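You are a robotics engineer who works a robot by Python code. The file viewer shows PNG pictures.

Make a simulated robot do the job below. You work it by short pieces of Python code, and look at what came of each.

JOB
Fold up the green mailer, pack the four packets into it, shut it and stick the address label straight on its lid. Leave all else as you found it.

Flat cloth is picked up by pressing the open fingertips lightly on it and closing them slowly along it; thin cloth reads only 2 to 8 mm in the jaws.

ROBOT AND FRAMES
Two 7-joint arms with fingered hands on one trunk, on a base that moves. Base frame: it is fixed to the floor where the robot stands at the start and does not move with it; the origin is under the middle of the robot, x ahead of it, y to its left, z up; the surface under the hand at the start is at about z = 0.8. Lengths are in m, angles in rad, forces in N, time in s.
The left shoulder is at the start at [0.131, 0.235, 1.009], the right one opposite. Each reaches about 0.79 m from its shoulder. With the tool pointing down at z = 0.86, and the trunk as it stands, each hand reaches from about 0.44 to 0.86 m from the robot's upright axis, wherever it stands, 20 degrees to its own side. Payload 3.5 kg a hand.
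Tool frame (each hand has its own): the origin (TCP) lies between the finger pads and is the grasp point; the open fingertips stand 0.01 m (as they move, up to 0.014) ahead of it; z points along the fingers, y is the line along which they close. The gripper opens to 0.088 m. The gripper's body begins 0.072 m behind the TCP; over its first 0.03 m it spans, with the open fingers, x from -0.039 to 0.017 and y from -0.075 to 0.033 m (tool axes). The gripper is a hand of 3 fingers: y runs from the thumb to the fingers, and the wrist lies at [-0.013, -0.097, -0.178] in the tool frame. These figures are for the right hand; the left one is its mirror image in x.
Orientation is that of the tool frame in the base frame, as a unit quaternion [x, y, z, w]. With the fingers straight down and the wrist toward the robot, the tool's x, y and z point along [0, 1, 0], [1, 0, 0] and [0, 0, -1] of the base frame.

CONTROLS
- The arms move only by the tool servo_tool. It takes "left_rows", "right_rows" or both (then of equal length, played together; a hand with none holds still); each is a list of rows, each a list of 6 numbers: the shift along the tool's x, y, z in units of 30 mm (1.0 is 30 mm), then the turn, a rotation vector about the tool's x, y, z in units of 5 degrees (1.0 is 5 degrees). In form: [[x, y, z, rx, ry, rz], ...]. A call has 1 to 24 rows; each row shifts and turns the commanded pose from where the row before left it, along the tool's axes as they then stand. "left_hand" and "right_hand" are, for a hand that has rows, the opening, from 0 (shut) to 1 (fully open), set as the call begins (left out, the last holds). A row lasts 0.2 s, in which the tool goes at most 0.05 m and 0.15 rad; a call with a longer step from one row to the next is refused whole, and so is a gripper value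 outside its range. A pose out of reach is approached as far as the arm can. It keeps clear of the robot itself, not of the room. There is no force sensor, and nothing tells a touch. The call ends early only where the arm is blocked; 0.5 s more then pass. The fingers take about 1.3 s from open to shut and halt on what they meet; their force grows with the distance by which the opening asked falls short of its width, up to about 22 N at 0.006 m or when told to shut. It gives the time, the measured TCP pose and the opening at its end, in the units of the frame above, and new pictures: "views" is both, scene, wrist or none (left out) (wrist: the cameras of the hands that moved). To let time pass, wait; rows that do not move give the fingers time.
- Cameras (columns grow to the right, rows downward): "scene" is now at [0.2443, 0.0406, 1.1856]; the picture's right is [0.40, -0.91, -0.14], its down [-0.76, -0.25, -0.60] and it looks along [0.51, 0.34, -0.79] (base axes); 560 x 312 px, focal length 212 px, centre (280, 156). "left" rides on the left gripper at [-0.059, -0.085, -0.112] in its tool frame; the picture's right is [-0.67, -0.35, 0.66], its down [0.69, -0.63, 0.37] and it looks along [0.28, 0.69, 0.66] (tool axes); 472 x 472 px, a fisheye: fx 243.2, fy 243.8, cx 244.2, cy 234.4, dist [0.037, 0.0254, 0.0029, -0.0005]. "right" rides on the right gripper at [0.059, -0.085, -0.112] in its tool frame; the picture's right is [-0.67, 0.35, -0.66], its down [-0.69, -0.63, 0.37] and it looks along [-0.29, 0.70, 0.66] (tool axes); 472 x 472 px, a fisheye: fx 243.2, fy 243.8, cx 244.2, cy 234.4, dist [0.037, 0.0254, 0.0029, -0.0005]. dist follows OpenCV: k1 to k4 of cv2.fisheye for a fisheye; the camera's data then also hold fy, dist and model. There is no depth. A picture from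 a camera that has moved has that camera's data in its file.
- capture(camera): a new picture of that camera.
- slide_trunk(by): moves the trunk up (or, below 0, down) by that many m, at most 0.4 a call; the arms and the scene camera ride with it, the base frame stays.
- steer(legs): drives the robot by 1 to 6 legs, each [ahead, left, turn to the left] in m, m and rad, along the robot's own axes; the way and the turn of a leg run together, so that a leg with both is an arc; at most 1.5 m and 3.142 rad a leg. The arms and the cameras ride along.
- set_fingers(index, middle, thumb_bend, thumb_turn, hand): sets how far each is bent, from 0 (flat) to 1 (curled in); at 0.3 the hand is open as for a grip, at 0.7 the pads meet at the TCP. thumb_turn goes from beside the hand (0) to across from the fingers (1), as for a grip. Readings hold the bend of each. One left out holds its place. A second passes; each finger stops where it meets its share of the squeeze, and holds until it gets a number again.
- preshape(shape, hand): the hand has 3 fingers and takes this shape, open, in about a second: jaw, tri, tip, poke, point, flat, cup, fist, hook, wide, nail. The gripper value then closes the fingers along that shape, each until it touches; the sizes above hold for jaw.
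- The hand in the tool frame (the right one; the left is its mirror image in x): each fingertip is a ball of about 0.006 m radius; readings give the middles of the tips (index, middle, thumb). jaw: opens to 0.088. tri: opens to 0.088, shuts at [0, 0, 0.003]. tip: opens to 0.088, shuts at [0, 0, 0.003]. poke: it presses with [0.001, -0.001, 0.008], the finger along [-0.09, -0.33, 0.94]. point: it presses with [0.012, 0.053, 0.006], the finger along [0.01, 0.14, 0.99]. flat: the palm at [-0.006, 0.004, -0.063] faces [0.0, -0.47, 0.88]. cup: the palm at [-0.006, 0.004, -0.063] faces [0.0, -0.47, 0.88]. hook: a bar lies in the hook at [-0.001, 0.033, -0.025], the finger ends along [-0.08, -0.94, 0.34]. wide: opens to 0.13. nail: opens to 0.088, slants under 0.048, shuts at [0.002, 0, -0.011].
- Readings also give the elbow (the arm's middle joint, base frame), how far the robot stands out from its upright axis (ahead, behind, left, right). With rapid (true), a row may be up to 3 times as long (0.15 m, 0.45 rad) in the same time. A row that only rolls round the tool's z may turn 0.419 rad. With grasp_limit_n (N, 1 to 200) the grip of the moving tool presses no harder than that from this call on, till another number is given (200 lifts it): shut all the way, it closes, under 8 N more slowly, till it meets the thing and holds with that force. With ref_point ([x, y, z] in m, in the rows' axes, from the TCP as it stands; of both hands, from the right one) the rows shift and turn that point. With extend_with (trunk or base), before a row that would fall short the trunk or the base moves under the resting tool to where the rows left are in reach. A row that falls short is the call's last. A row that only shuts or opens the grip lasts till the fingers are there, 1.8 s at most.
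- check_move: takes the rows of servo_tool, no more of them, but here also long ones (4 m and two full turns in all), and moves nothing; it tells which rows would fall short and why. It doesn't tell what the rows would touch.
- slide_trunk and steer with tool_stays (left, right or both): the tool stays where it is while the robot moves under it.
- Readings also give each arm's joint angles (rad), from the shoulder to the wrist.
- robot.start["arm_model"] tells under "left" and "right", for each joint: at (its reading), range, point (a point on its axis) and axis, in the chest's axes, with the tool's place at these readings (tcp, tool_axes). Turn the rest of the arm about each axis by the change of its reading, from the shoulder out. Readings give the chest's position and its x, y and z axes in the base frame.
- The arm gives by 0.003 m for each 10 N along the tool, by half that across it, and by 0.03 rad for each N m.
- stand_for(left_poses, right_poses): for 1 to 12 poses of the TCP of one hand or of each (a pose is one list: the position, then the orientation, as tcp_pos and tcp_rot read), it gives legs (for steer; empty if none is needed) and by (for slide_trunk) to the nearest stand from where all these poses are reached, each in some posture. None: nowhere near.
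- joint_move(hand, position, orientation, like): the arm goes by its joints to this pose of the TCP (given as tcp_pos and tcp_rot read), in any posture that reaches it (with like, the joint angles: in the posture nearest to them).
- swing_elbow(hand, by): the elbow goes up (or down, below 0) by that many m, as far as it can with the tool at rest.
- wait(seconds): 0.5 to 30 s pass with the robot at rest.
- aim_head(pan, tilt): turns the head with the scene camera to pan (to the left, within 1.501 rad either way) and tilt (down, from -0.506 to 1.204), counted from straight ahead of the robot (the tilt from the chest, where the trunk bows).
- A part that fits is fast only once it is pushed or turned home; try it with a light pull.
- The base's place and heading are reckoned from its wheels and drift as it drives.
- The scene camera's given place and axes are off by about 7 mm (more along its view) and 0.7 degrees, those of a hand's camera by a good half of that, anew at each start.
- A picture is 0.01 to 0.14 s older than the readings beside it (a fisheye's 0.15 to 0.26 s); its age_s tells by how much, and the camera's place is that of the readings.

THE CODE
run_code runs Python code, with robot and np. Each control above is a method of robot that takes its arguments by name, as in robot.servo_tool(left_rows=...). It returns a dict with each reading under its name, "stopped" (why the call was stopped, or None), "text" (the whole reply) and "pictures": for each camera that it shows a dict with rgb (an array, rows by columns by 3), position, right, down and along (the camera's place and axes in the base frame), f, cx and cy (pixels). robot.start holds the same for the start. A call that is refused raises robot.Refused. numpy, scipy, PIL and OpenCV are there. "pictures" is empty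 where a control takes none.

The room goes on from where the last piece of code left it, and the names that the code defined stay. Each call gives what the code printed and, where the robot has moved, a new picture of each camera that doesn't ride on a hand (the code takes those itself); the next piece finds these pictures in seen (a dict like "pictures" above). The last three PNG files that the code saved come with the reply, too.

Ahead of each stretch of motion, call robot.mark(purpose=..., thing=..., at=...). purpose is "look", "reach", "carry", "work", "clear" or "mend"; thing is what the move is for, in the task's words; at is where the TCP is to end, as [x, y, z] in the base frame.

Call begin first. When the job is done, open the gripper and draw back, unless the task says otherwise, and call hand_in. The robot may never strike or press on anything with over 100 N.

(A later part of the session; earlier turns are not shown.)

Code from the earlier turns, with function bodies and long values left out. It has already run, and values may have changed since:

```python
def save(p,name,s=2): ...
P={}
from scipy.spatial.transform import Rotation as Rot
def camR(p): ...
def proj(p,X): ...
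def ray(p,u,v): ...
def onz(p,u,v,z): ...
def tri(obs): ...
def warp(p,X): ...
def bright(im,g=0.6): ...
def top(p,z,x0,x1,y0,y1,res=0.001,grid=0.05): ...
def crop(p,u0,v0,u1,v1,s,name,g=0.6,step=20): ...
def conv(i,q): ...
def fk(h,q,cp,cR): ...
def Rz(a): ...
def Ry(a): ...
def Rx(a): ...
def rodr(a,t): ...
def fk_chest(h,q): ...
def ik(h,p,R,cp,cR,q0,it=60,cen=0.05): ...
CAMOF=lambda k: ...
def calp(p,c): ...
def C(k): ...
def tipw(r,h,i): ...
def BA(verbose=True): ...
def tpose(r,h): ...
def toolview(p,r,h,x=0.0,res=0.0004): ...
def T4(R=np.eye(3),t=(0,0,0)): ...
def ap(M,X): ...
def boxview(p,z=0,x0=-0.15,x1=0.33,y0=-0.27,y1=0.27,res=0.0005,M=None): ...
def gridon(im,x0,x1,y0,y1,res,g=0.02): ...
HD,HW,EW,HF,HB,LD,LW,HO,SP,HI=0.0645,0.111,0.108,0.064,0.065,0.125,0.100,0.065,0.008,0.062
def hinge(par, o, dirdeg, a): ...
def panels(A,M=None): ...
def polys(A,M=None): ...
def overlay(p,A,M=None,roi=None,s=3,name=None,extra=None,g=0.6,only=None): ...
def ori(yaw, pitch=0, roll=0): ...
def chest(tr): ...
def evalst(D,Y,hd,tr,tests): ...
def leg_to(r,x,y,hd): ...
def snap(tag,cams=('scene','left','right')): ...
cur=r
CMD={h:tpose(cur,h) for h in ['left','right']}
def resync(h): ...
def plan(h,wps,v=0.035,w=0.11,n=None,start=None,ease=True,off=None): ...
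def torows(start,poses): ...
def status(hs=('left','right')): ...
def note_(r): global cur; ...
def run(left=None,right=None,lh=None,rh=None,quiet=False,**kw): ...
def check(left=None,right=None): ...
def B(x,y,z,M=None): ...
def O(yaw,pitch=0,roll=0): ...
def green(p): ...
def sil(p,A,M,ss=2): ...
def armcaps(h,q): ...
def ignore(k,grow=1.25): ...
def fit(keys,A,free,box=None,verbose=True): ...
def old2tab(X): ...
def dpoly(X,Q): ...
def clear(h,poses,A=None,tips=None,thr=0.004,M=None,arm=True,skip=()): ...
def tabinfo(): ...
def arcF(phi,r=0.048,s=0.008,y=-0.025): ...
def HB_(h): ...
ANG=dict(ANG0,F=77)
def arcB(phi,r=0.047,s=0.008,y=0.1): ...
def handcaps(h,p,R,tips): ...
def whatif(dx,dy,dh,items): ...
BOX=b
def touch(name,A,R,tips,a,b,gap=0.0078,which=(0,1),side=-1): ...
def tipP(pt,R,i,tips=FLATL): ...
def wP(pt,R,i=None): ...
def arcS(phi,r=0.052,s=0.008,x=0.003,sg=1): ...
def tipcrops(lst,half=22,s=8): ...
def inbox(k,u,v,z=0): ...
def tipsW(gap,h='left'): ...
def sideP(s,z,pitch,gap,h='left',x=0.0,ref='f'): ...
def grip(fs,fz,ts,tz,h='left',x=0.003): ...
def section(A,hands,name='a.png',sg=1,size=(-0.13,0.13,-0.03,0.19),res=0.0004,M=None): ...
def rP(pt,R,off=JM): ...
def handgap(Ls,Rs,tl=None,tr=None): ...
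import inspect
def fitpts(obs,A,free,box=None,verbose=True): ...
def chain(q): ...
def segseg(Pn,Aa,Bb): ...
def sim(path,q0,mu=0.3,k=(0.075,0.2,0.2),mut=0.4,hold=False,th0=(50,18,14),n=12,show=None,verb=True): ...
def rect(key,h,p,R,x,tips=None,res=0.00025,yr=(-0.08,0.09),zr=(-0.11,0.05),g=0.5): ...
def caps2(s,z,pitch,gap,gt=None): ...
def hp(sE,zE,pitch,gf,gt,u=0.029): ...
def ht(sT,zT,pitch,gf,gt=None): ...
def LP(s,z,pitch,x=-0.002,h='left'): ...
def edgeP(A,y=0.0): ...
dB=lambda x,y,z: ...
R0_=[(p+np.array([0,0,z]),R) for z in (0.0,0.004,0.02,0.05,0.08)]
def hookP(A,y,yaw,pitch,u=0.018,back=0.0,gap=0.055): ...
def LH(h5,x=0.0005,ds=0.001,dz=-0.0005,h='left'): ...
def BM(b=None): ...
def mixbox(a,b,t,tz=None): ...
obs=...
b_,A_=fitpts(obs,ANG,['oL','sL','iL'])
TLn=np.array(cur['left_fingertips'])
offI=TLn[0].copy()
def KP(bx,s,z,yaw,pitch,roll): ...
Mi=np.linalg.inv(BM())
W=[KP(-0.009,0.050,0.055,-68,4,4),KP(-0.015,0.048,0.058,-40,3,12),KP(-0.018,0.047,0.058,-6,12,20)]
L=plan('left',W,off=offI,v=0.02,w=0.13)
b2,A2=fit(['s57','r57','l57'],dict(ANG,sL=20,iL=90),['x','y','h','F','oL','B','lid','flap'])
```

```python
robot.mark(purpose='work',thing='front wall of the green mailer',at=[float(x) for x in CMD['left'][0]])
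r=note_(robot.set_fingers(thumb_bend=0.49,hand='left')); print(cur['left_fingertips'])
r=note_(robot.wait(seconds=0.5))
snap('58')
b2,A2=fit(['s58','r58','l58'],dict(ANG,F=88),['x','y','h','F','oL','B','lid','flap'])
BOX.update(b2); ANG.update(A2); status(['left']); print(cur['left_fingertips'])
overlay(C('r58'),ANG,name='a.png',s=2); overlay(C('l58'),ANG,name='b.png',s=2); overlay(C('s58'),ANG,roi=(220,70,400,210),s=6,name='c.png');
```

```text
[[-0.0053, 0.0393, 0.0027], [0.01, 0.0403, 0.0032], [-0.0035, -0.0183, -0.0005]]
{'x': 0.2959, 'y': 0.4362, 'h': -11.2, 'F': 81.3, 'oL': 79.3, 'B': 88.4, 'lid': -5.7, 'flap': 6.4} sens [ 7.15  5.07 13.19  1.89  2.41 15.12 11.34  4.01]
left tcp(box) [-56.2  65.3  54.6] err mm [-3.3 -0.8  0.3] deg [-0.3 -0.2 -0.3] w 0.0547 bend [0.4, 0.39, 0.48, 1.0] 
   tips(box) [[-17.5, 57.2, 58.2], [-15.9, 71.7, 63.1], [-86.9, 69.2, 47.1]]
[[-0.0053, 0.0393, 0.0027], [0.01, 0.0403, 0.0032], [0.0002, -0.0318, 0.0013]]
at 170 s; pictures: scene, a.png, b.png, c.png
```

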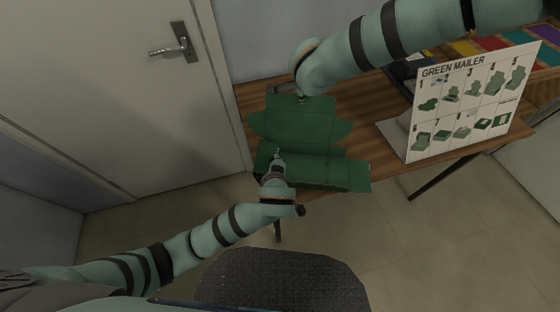

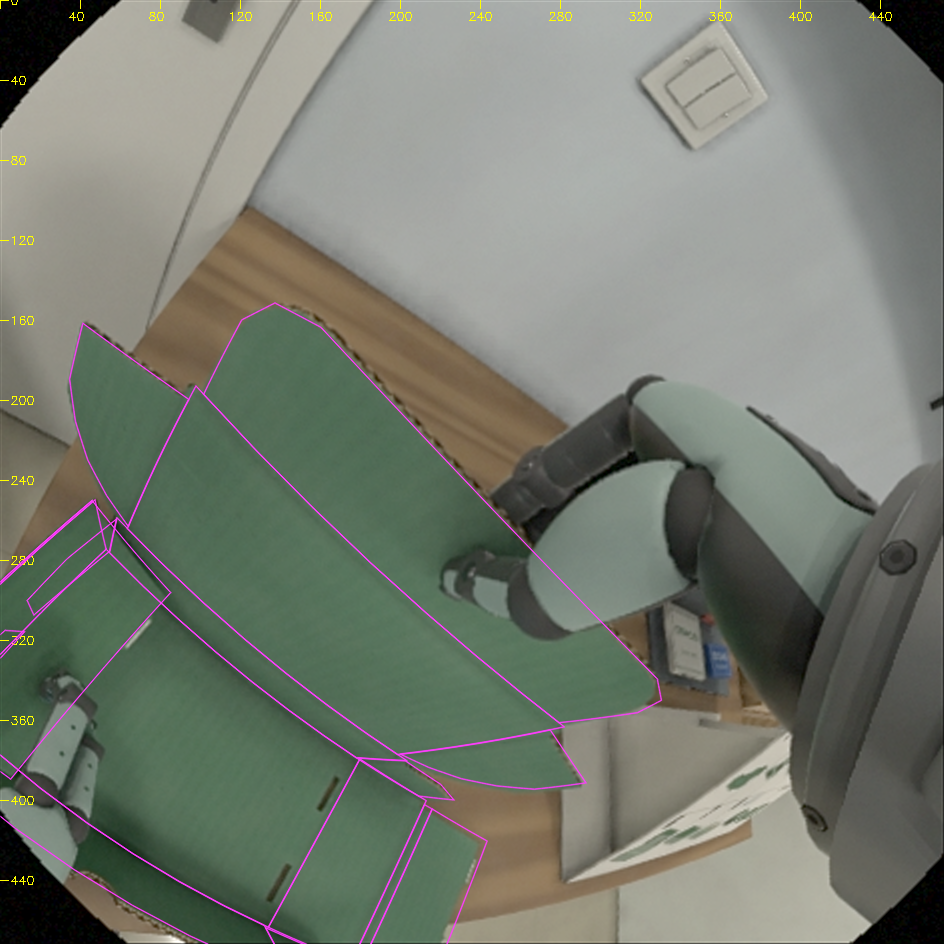

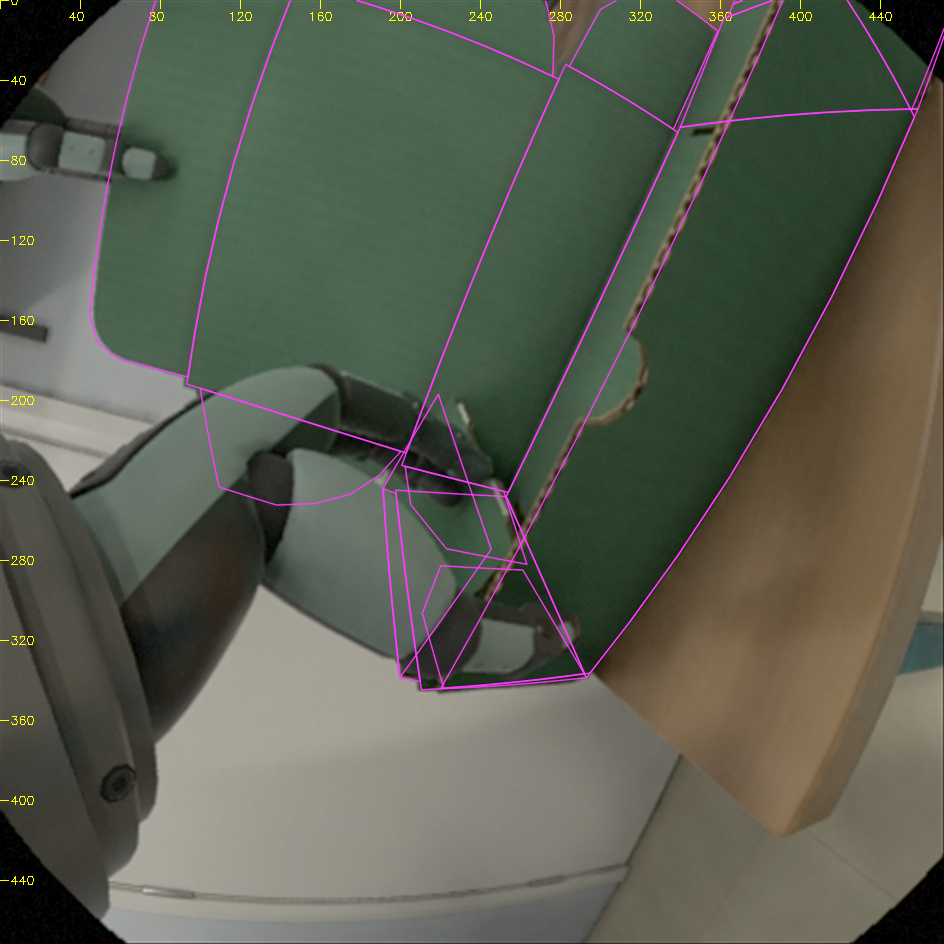

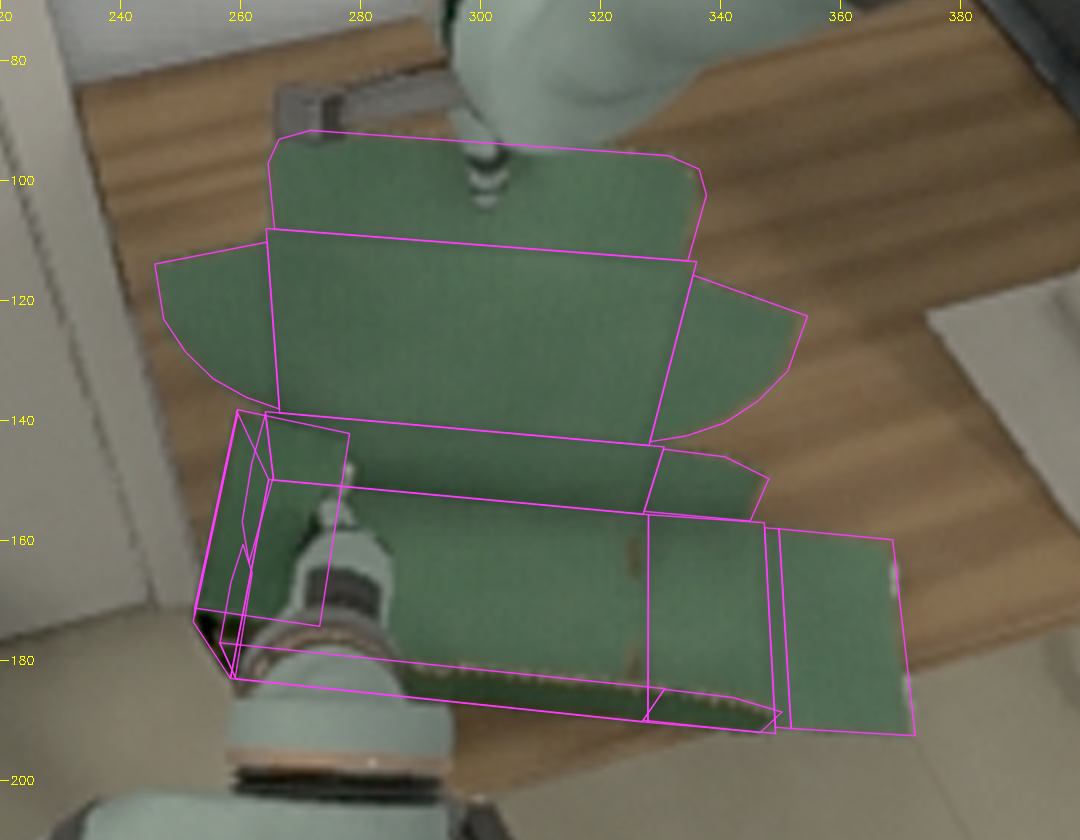

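```python
p,R=CMD['left']
L=plan('left',[(p+dB(0,-0.007,-0.013),R)],n=3)
robot.mark(purpose='work',thing='left inner wall and front wall of the green mailer',at=[float(x) for x in L[-1][0]])
r=run(left=L)
r=note_(robot.set_fingers(thumb_bend=0.61,hand='left')); print(cur['left_fingertips'])
r=note_(robot.wait(seconds=0.5))
snap('59')
b2,A2=fit(['s59','r59','l59'],dict(ANG,F=88,oL=86,iL=100),['x','y','h','F','oL','B','lid','flap'])
BOX.update(b2); ANG.update(A2); status(['left']); print(cur['left_fingertips'])
overlay(C('r59'),ANG,name='a.png',s=2); overlay(C('l59'),ANG,name='b.png',s=2); overlay(C('s59'),ANG,roi=(220,70,400,210),s=6,name='c.png');
```

```text
left tcp(box) [-54.   58.   42.9] err mm [-1.2 -1.2  1.6] deg [-0.2 -0.1 -0.3] w 0.0533 bend [0.41, 0.39, 0.47, 1.0] 
   tips(box) [[-16.6, 49.8, 45.9], [-13.7, 64.3, 51.3], [-82.7, 63.7, 34.8]]
[[-0.0056, 0.0379, 0.0028], [0.0089, 0.0402, 0.0024], [-0.0031, -0.0094, -0.0007]]
{'x': 0.3084, 'y': 0.4343, 'h': -11.0, 'F': 83.0, 'oL': 83.9, 'B': 90.3, 'lid': -3.4, 'flap': 5.7} sens [ 7.12  4.77 12.34  3.09  2.41 15.49 12.08  4.53]
left tcp(box) [-66.7  57.6  42.7] err mm [-1.5 -1.2  1.4] deg [-0.2 -0.1 -0.3] w 0.0405 bend [0.41, 0.38, 0.52, 1.0] 
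   tips(box) [[-29.3, 49.2, 45.7], [-26.7, 62.5, 51.5], [-83.5, 59.9, 36.8]]
[[-0.0056, 0.0379, 0.0028], [0.0089, 0.0402, 0.0024], [-0.0005, -0.0178, 0.0024]]
at 173 s; pictures: scene, a.png, b.png, c.png
```

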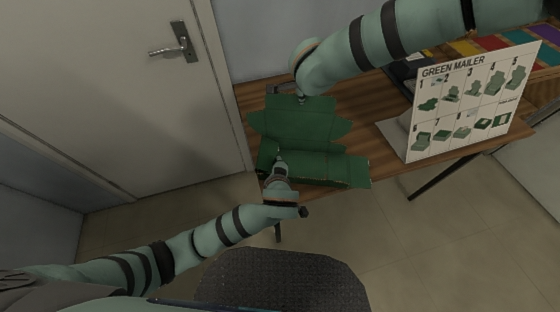

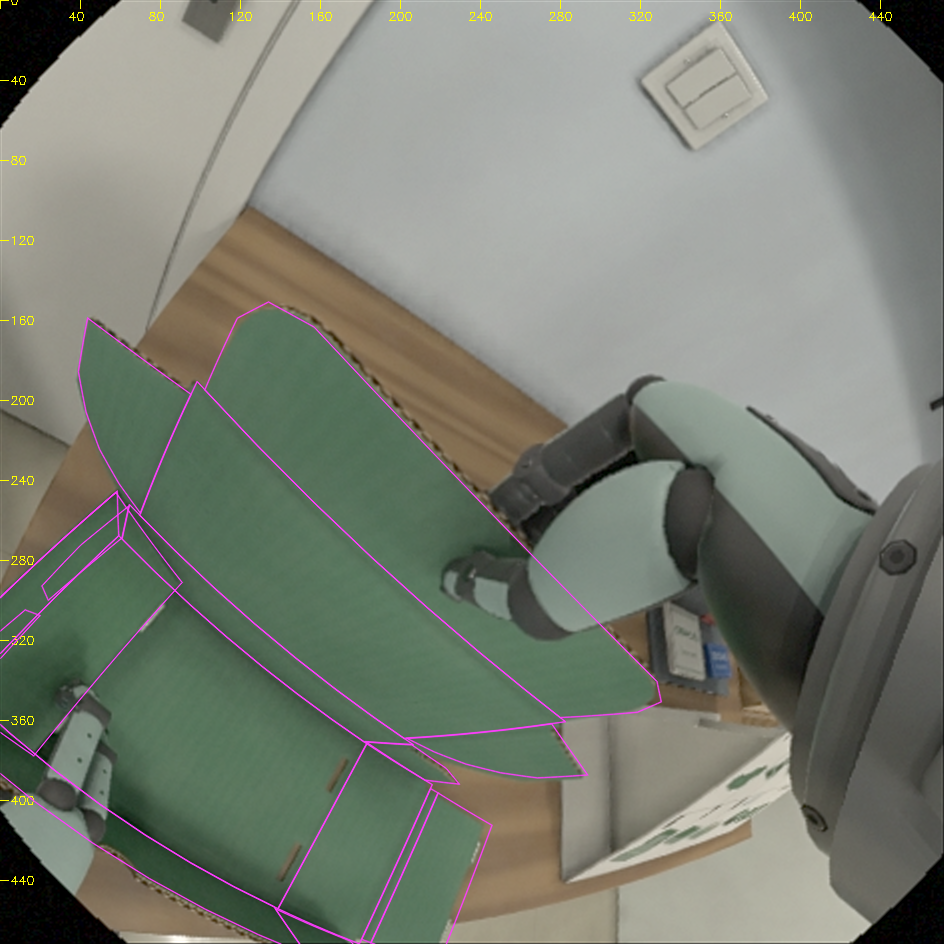

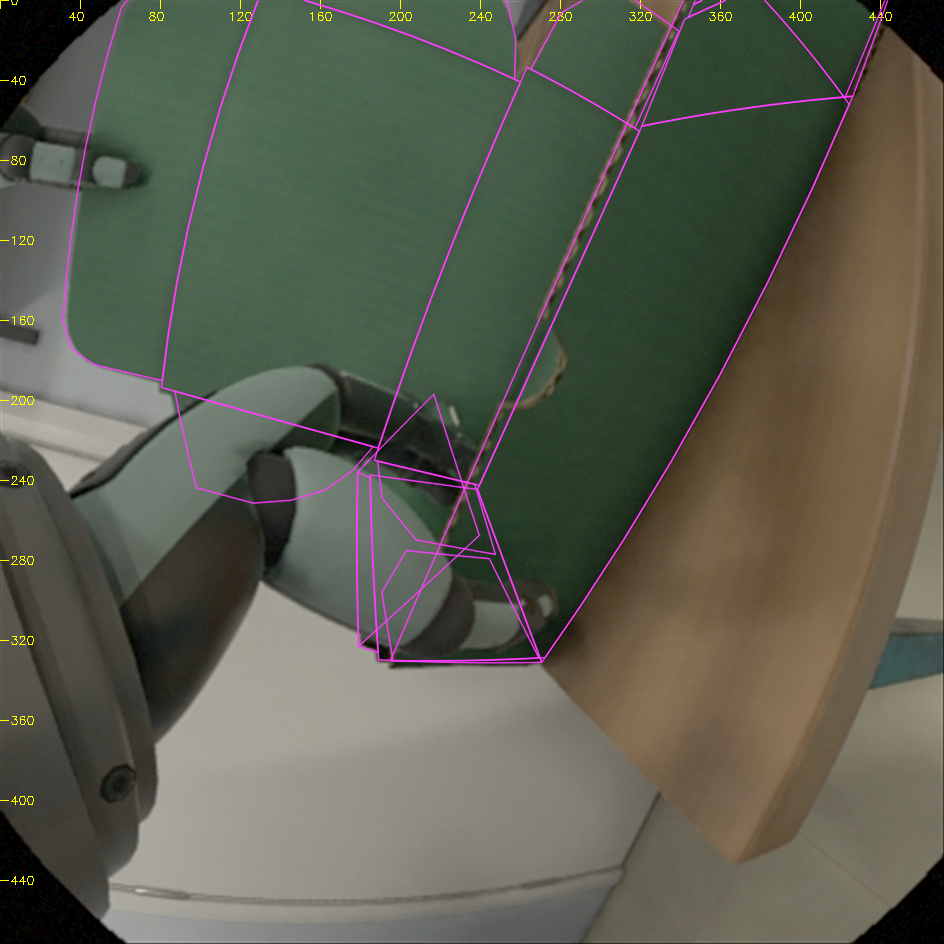

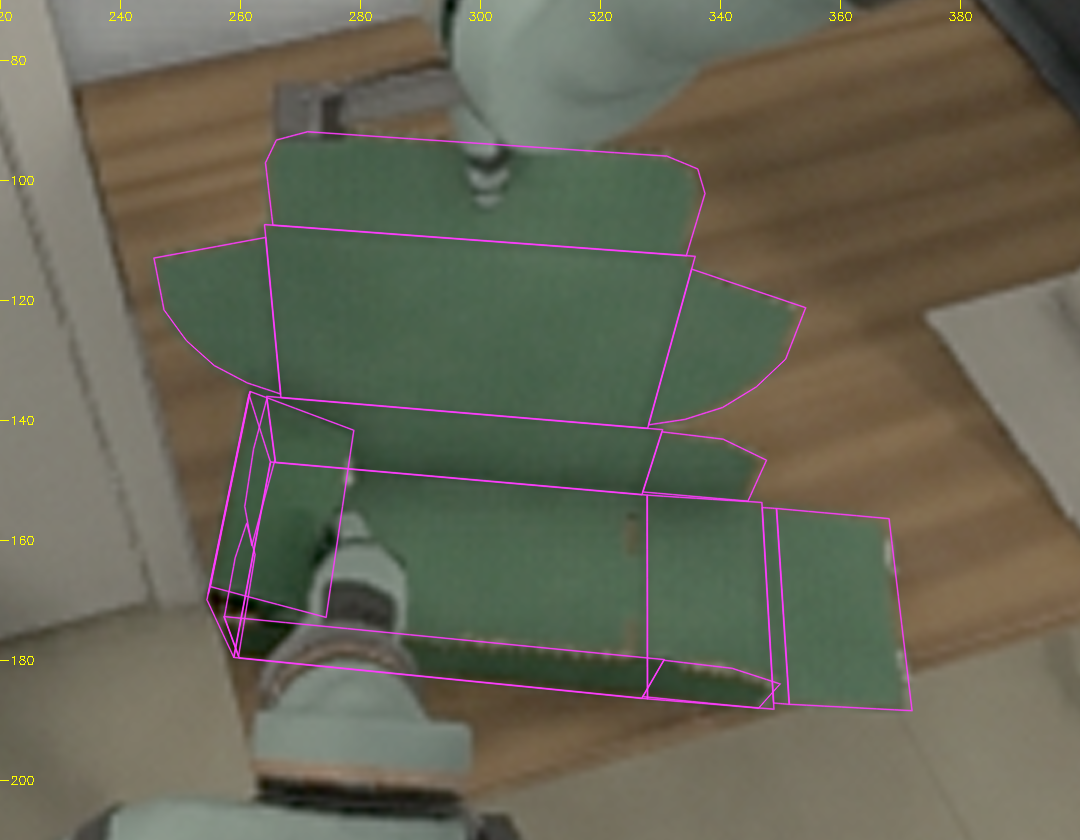

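```python
import inspect
print(BOX, ANG)
snap('60')
from PIL import Image
for k in 'slr':
    Image.fromarray(P[k+'60']['rgb']).resize((P[k+'60']['rgb'].shape[1]*2,P[k+'60']['rgb'].shape[0]*2),Image.LANCZOS).save(f'{k}60.png')
status(['left','right'])
```

```text
{'x': 0.30838363126318125, 'y': 0.4343164214942409, 'z': 0.8025, 'h': -10.971381552760889, 'rx': 0, 'ry': 0} {'F': 82.99737977112444, 'B': 90.30155437190727, 'lid': -3.441724817953148, 'flap': 5.694696197164013, 'eFL': 90, 'eFR': 0, 'eBL': 86, 'eBR': 0, 'wL': 0, 'wR': 0, 'oL': 83.88610861952976, 'oR': 2.546093920361656, 'sL': 20, 'sR': 0, 'iL': 100, 'iR': 0}
left tcp(box) [-66.7  57.6  42.7] err mm [-1.5 -1.2  1.4] deg [-0.2 -0.1 -0.3] w 0.0405 bend [0.41, 0.38, 0.52, 1.0] 
   tips(box) [[-29.3, 49.2, 45.7], [-26.7, 62.5, 51.5], [-83.5, 59.9, 36.8]]
right tcp(box) [ 73.6  -3.8 224.8] err mm [-3.  -3.5  0.4] deg [ 0.3 -0.4  0.2] w 0.0004 bend [0.71, 0.71, 0.67, 1.0] 
   tips(box) [[75.6, 1.4, 221.6], [76.1, -12.9, 221.4], [65.4, -4.1, 222.4]]
at 173 s; pictures: s60.png, l60.png, r60.png
```

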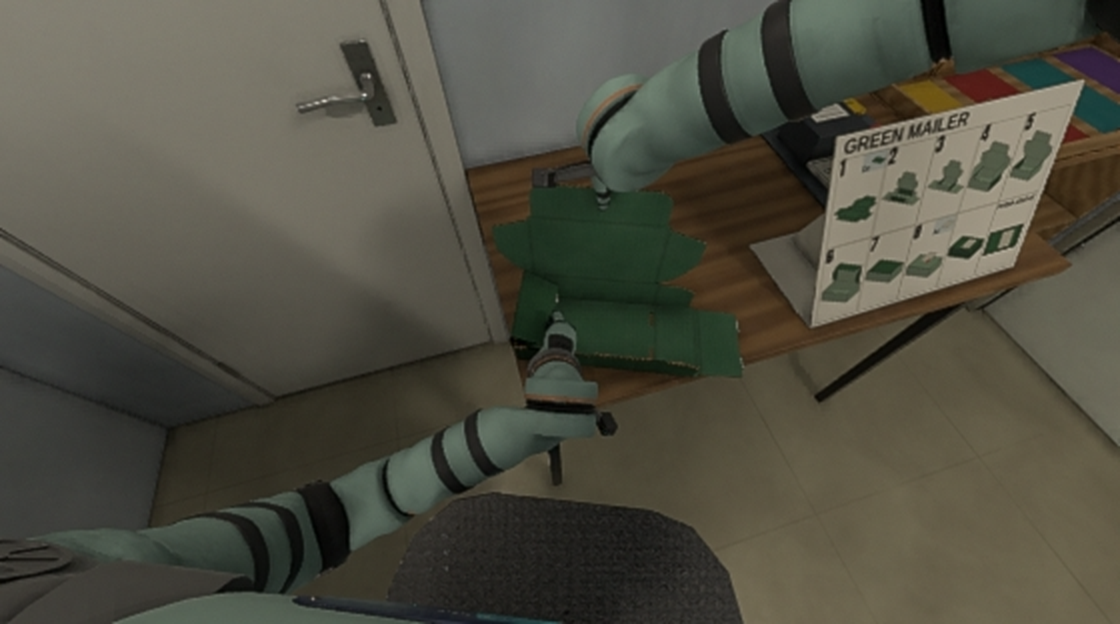

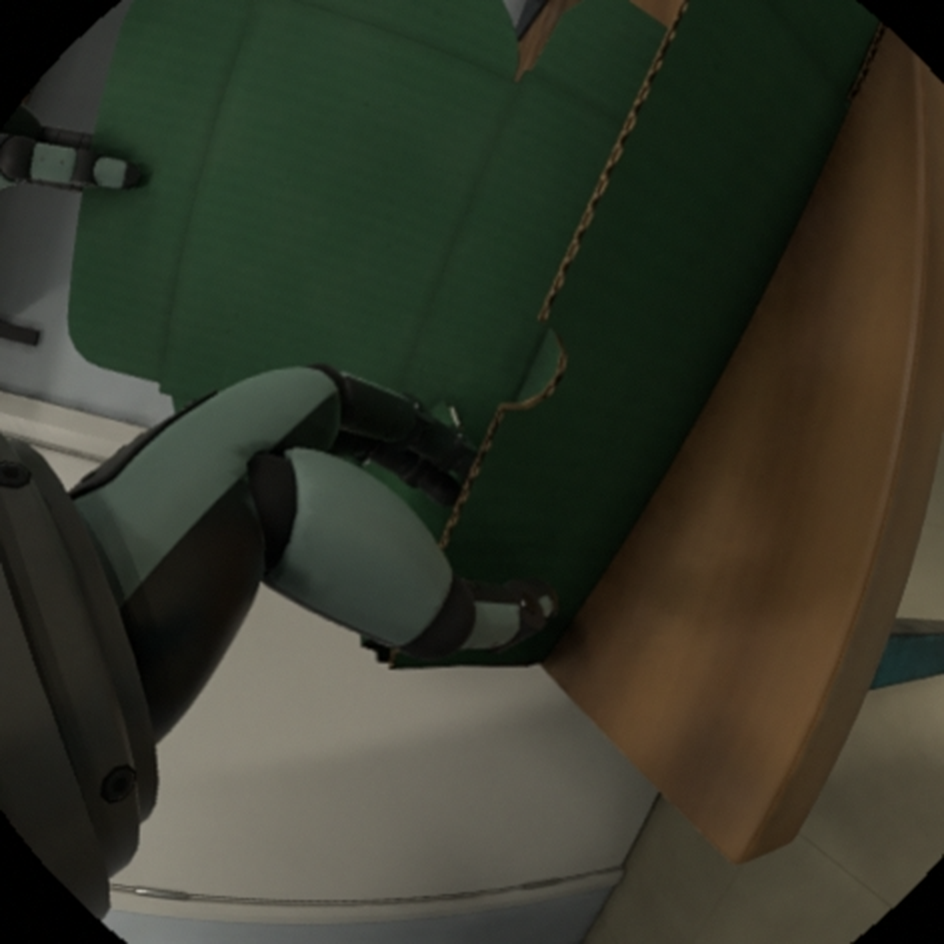

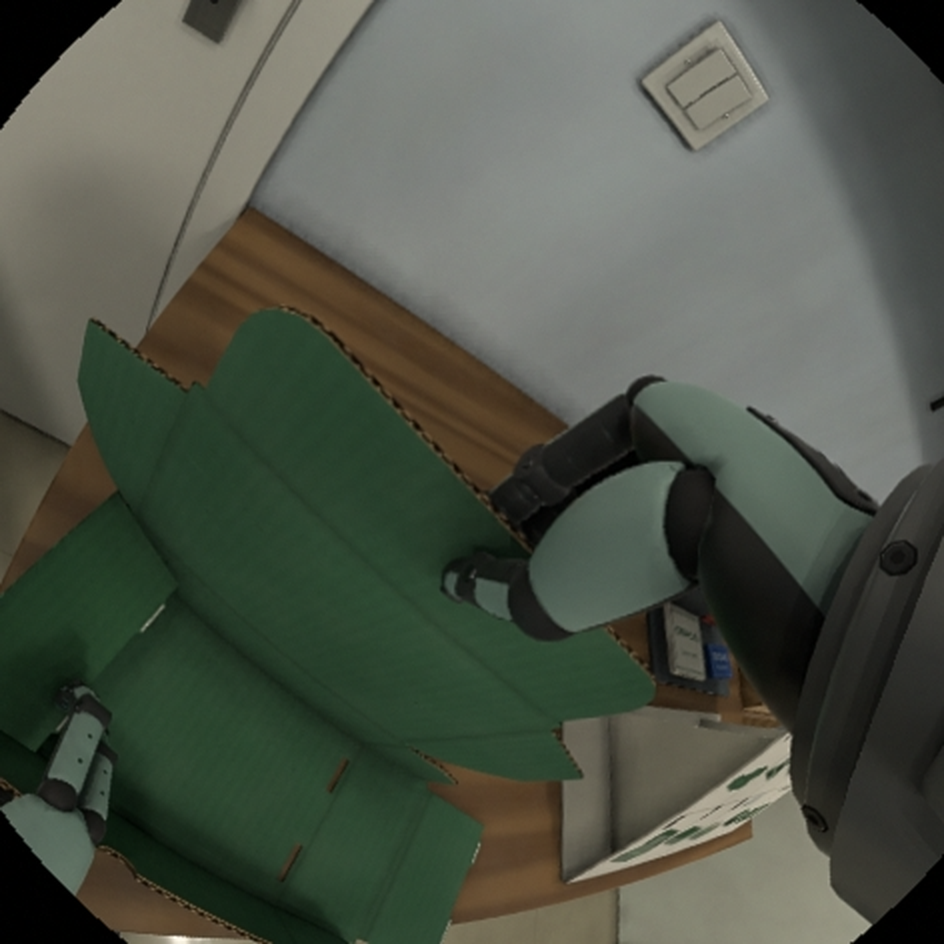

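```python
print(HD,HW,HF,HB,EW,LD,LW,HO,SP,HI)
o=overlay(C('s60'),ANG,roi=(240,120,320,200),s=10,name='a.png')
o=overlay(C('r60'),ANG,roi=(0,230,120,430),s=5,name='b.png')
o=crop(C('s60'),240,120,320,200,10,'c.png')
```

```text
0.0645 0.111 0.064 0.065 0.108 0.125 0.1 0.065 0.008 0.062
at 173 s; pictures: a.png, b.png, c.png
```

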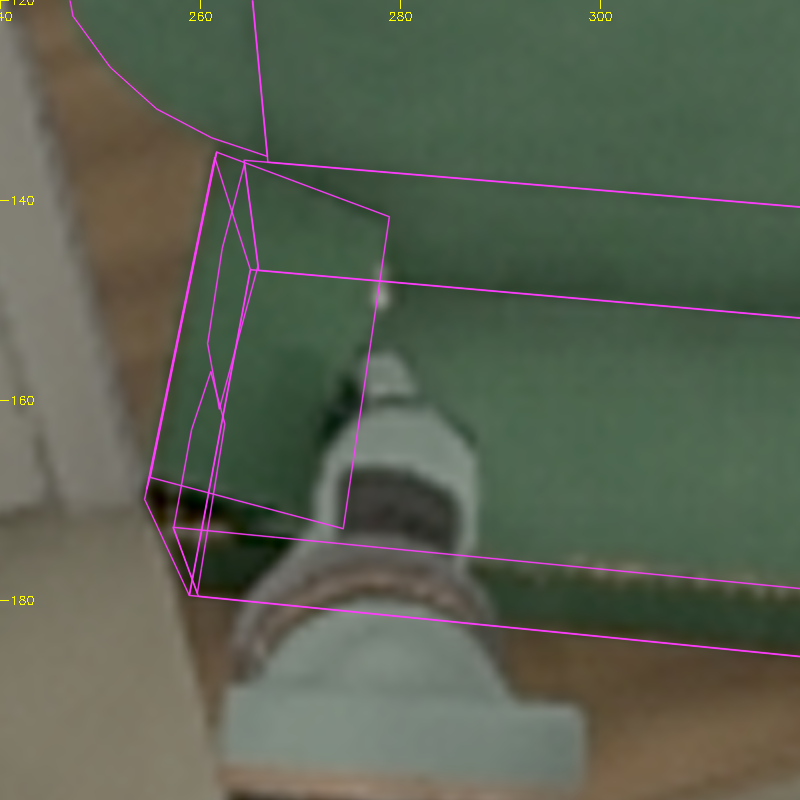

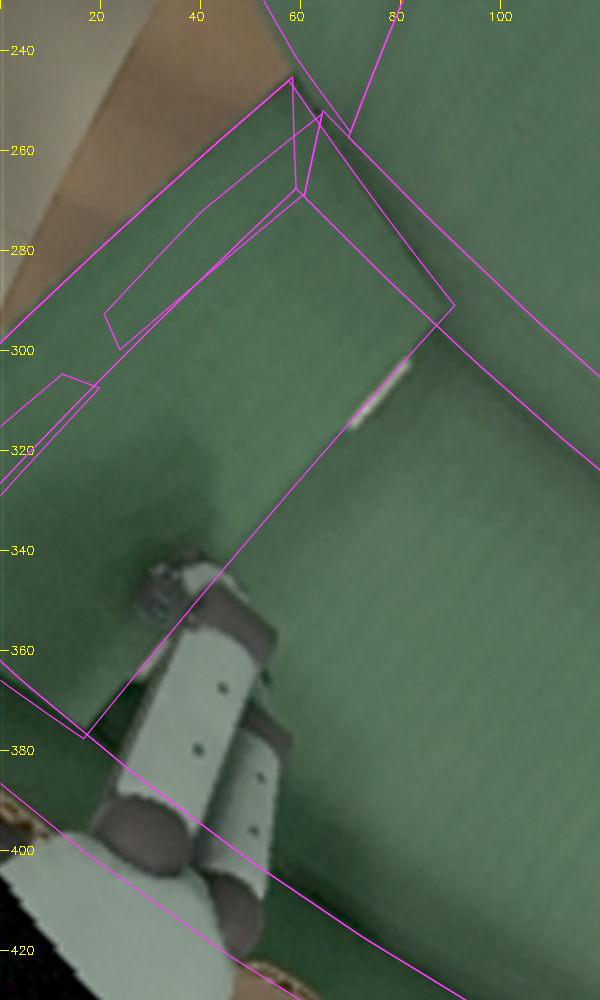

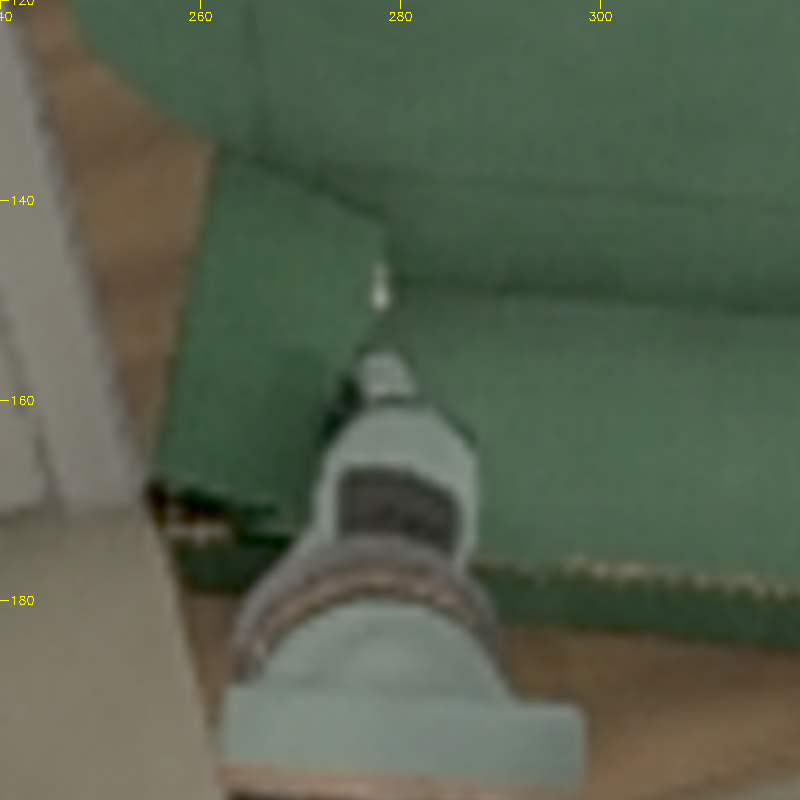

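```python
offM=np.array(cur['left_fingertips'][1])
p0,R0_=CMD['left']; print(inbox(p0+R0_@offM) if callable(inbox) else '')
Mi=np.linalg.inv(BM())
c0=ap(Mi,p0+R0_@offM); m0=ap(Mi,tipw(cur,'left',1)); dlt=c0-m0; print(c0,m0,dlt)
def MP(bx,s,z,yaw,pitch,roll): return (B(*(np.array([bx,HW-s,z])+dlt)),O(yaw,pitch,roll))
L=plan('left',[MP(-0.0245,0.0465,0.046,-2,8,20),MP(-0.022,0.043,0.040,-2,4,20)],v=0.004,w=0.04,off=offM)
A2=dict(ANG); A2.update(F=88,iL=118)
clear('left',L[-1:],A2,thr=0.008)
print(len(L),[ (ap(Mi,L[-1][0]+L[-1][1]@np.array(t))*1000).round(1) for t in cur['left_fingertips']])
```

```text
Traceback (most recent call last):
  File "code126", line 2, in <module>
    p0,R0_=CMD['left']; print(inbox(p0+R0_@offM) if callable(inbox) else '')
                              ~~~~~^^^^^^^^^^^^^
TypeError: inbox() missing 2 required positional arguments: 'u' and 'v'
at 173 s; pictures: none, as the robot has not moved
```

```python
offM=np.array(cur['left_fingertips'][1])
p0,R0_=CMD['left']
Mi=np.linalg.inv(BM())
c0=ap(Mi,p0+R0_@offM); m0=ap(Mi,tipw(cur,'left',1)); dlt=c0-m0; print(c0,m0,dlt)
def MP(bx,s,z,yaw,pitch,roll): return (B(*(np.array([bx,HW-s,z])+dlt)),O(yaw,pitch,roll))
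print(np.degrees(Rot.from_matrix(R0_.T@O(-2,12,20)).as_rotvec()))
L=plan('left',[MP(-0.0245,0.0465,0.046,-2,8,20),MP(-0.022,0.043,0.040,-2,4,20)],v=0.004,w=0.04,off=offM)
A2=dict(ANG); A2.update(F=88,iL=118)
clear('left',L[-1:],A2,thr=0.008)
print(len(L),[ (ap(Mi,L[-1][0]+L[-1][1]@np.array(t))*1000).round(1) for t in cur['left_fingertips']])
```

```text
[-0.02519986  0.06390594  0.04994856] [-0.02666725  0.06249473  0.05147487] [ 0.00146739  0.0014112  -0.00152631]
[-0.0651313  -0.03720513  0.17503636]
left n 1 joint margin 0.50 ikerr 0.0000 {'F/tip2': (np.float64(6.2), 0), 'iL/tip0': (np.float64(7.7), 0), 'iL/tip1': (np.float64(-0.3), 0)}
6 [array([-23.3,  56.1,  33. ]), array([-20.5,  69.4,  38.5]), array([-78.6,  64. ,  31.5])]
at 173 s; pictures: none, as the robot has not moved
```

```python
robot.mark(purpose='work',thing='left inner wall of the mailer',at=[float(x) for x in L[-1][0]])
run(left=L+[L[-1]])
snap('61')
overlay(C('s61'),ANG,roi=(240,120,320,200),s=10,name='a.png')
overlay(C('r61'),ANG,roi=(0,230,120,430),s=5,name='b.png')
overlay(C('l61'),ANG,roi=(100,100,400,400),s=3,name='c.png')
```

```text
left tcp(box) [-64.9  61.8  35.5] err mm [-3.9 -0.8  0.5] deg [ 0.2 -0.1 -0. ] w 0.0407 bend [0.41, 0.39, 0.52, 1.0] 
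   tips(box) [[-27.1, 55.2, 33.5], [-24.5, 68.6, 39.1], [-82.5, 63.2, 31.9]]
at 175 s; pictures: scene, a.png, b.png, c.png
```

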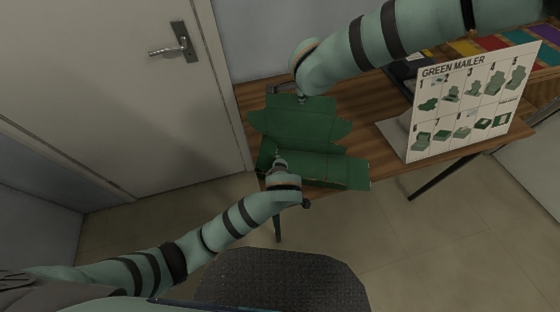

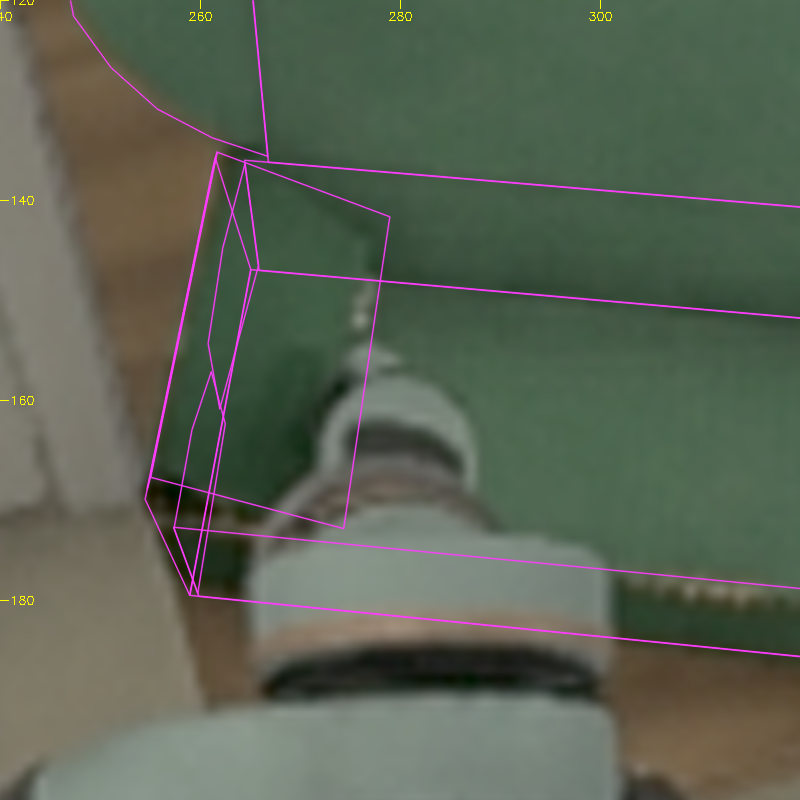

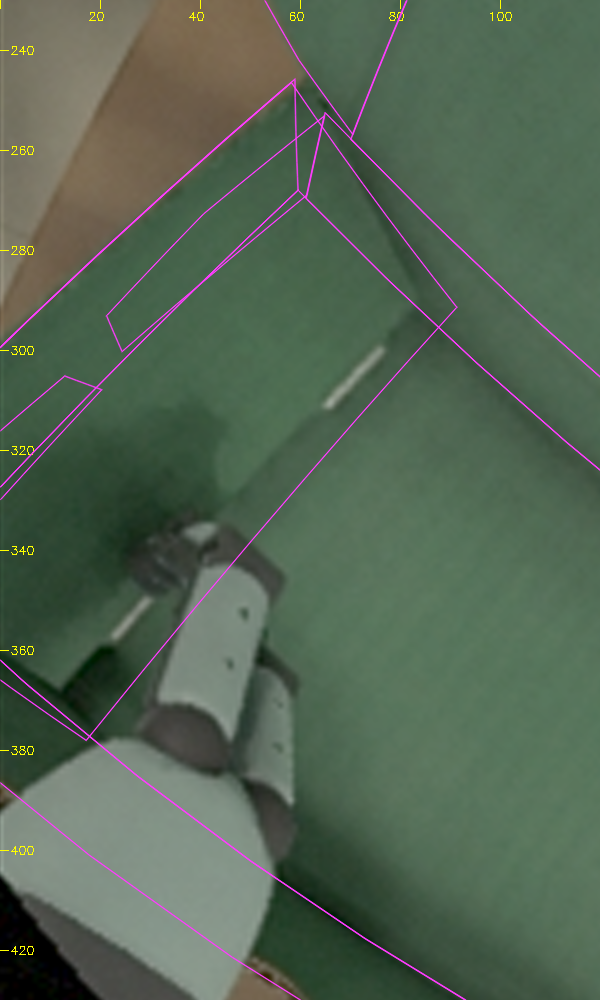

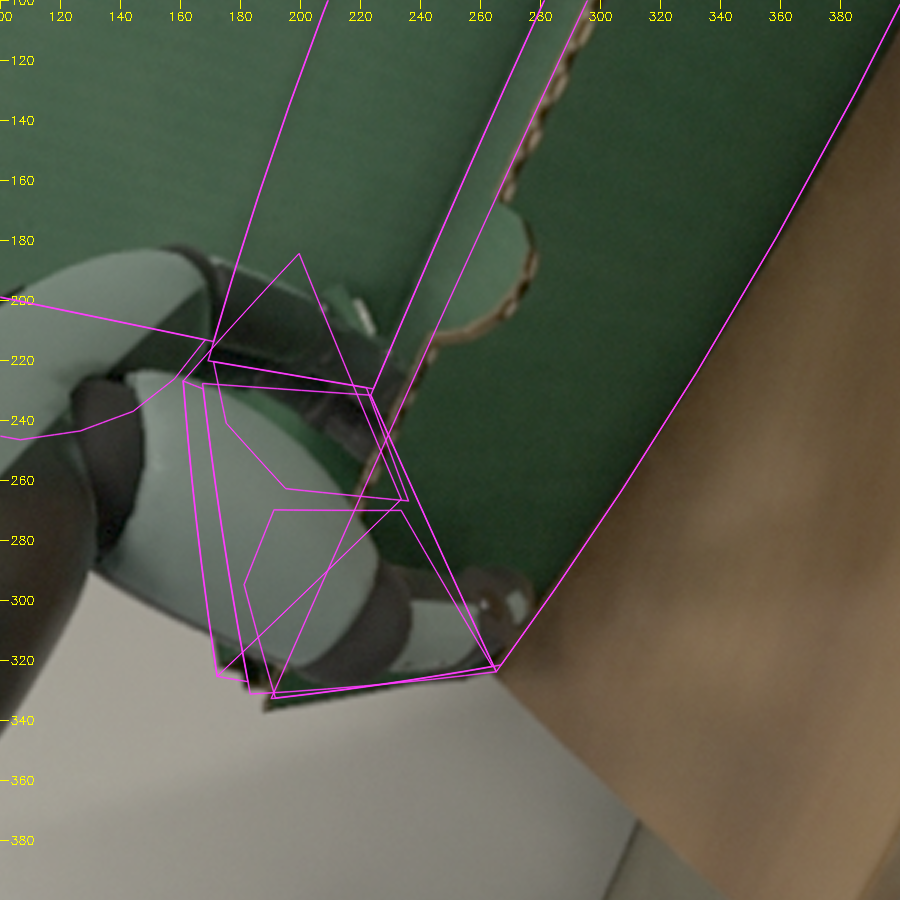

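```python
bx,A=fit(['l61','s61','r61'],ANG,['x','y','h','F','oL','B'])
print(bx,A)
crop(C('r61'),0,230,120,400,7,'a.png',step=10)
crop(C('l61'),150,280,280,360,8,'b.png',step=10)
for key,uvs in [('r60',[(82,302),(70,315.5)]),('r61',[(76.5,299.5),(65,311.5)])]:
    for sp in (10,20,40):
        A_=dict(ANG,sL=sp)
        for sgn in (1,-1):
            F_,_=panels(A_,np.eye(4)); 
            if ap(F_['iL'],(0.06,sgn*0.03,0))[0]>0: break
        fitpts([(key,'iL',(0.064,sgn*0.045,-0.002),uvs[0]),(key,'iL',(0.064,sgn*0.023,-0.002),uvs[1])],A_,['iL','oL'])
```

```text
{'x': 0.3094, 'y': 0.4373, 'h': -12.8, 'F': 82.4, 'oL': 87.0, 'B': 90.7} sens [ 6.38  4.78 11.69  2.33  2.73 14.81]
{'x': 0.30939465826136786, 'y': 0.43730772654857814, 'z': 0.8025, 'h': -12.793731025419891, 'rx': 0, 'ry': 0} {'F': 82.36983019345507, 'B': 90.71351781080429, 'lid': -3.441724817953148, 'flap': 5.694696197164013, 'eFL': 90, 'eFR': 0, 'eBL': 86, 'eBR': 0, 'wL': 0, 'wR': 0, 'oL': 87.02646975602283, 'oR': 2.546093920361656, 'sL': 20, 'sR': 0, 'iL': 100, 'iR': 0}
{'iL': 115.8, 'oL': 86.9} res [0.5 0.8]
{'iL': 106.7, 'oL': 85.7} res [0.5 0.8]
{'iL': 88.0, 'oL': 83.1} res [0.5 0.8]
{'iL': 126.5, 'oL': 86.1} res [0.8 1.6]
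{'iL': 117.5, 'oL': 84.8} res [0.8 1.6]
{'iL': 98.8, 'oL': 81.9} res [0.8 1.6]
at 175 s; pictures: a.png, b.png
```

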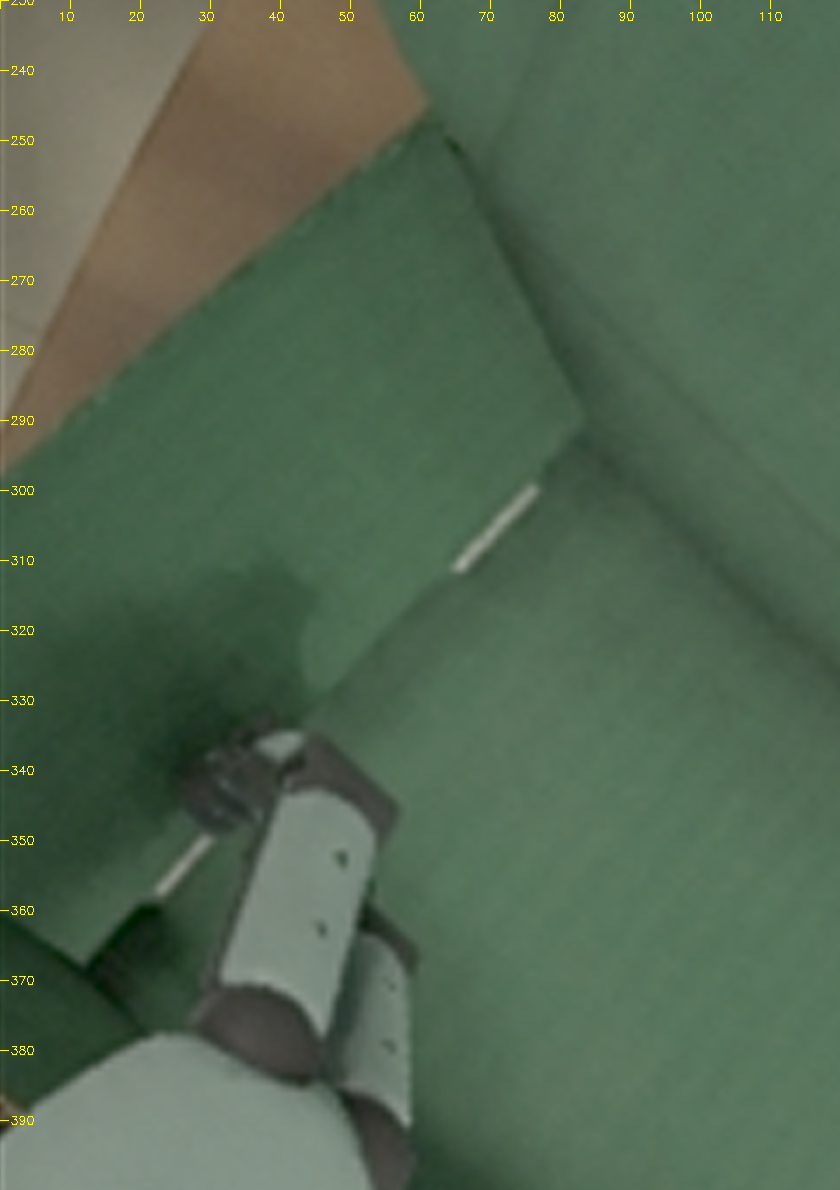

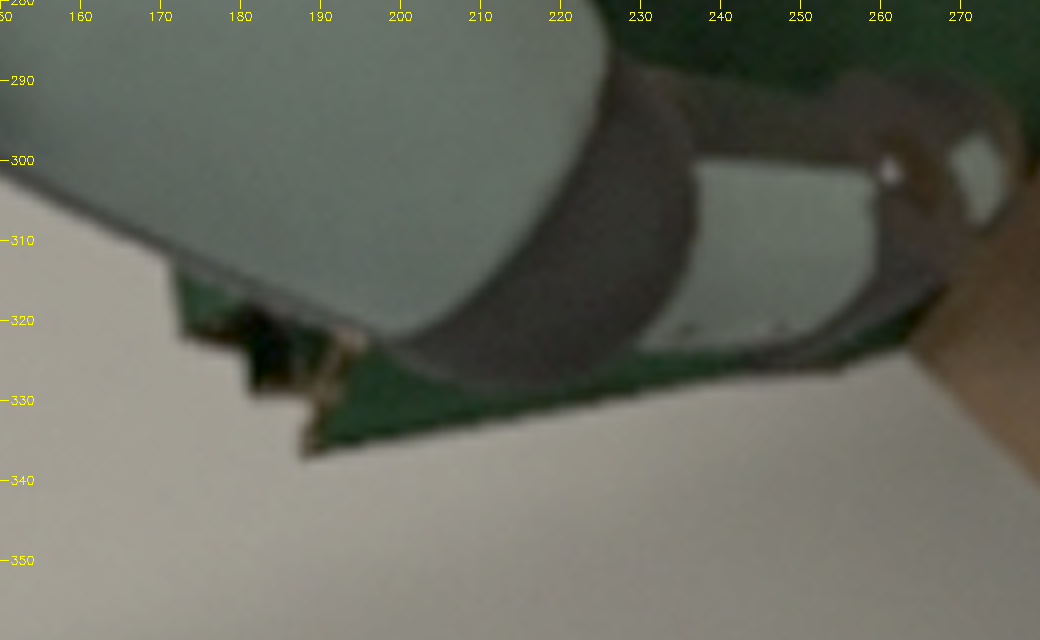

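```python
F_,G_=panels(ANG,np.eye(4))
print('F(0,+EW)',ap(F_['F'],(0,EW,0)),'oL(HO,+HD)',ap(F_['oL'],(HO,HD,0)),'iL(0,+.061)',ap(F_['iL'],(0,.061,0)))
crop(C('l61'),200,0,472,260,4,'a.png',step=20)
crop(C('r61'),100,330,300,472,5,'b.png',step=10)
```

```text
F(0,+EW) [-0.0645 -0.108   0.    ] oL(HO,+HD) [-0.0645      0.11792283  0.06463029] iL(0,+.061) [-0.061       0.11600289  0.07239649]
at 175 s; pictures: a.png, b.png
```

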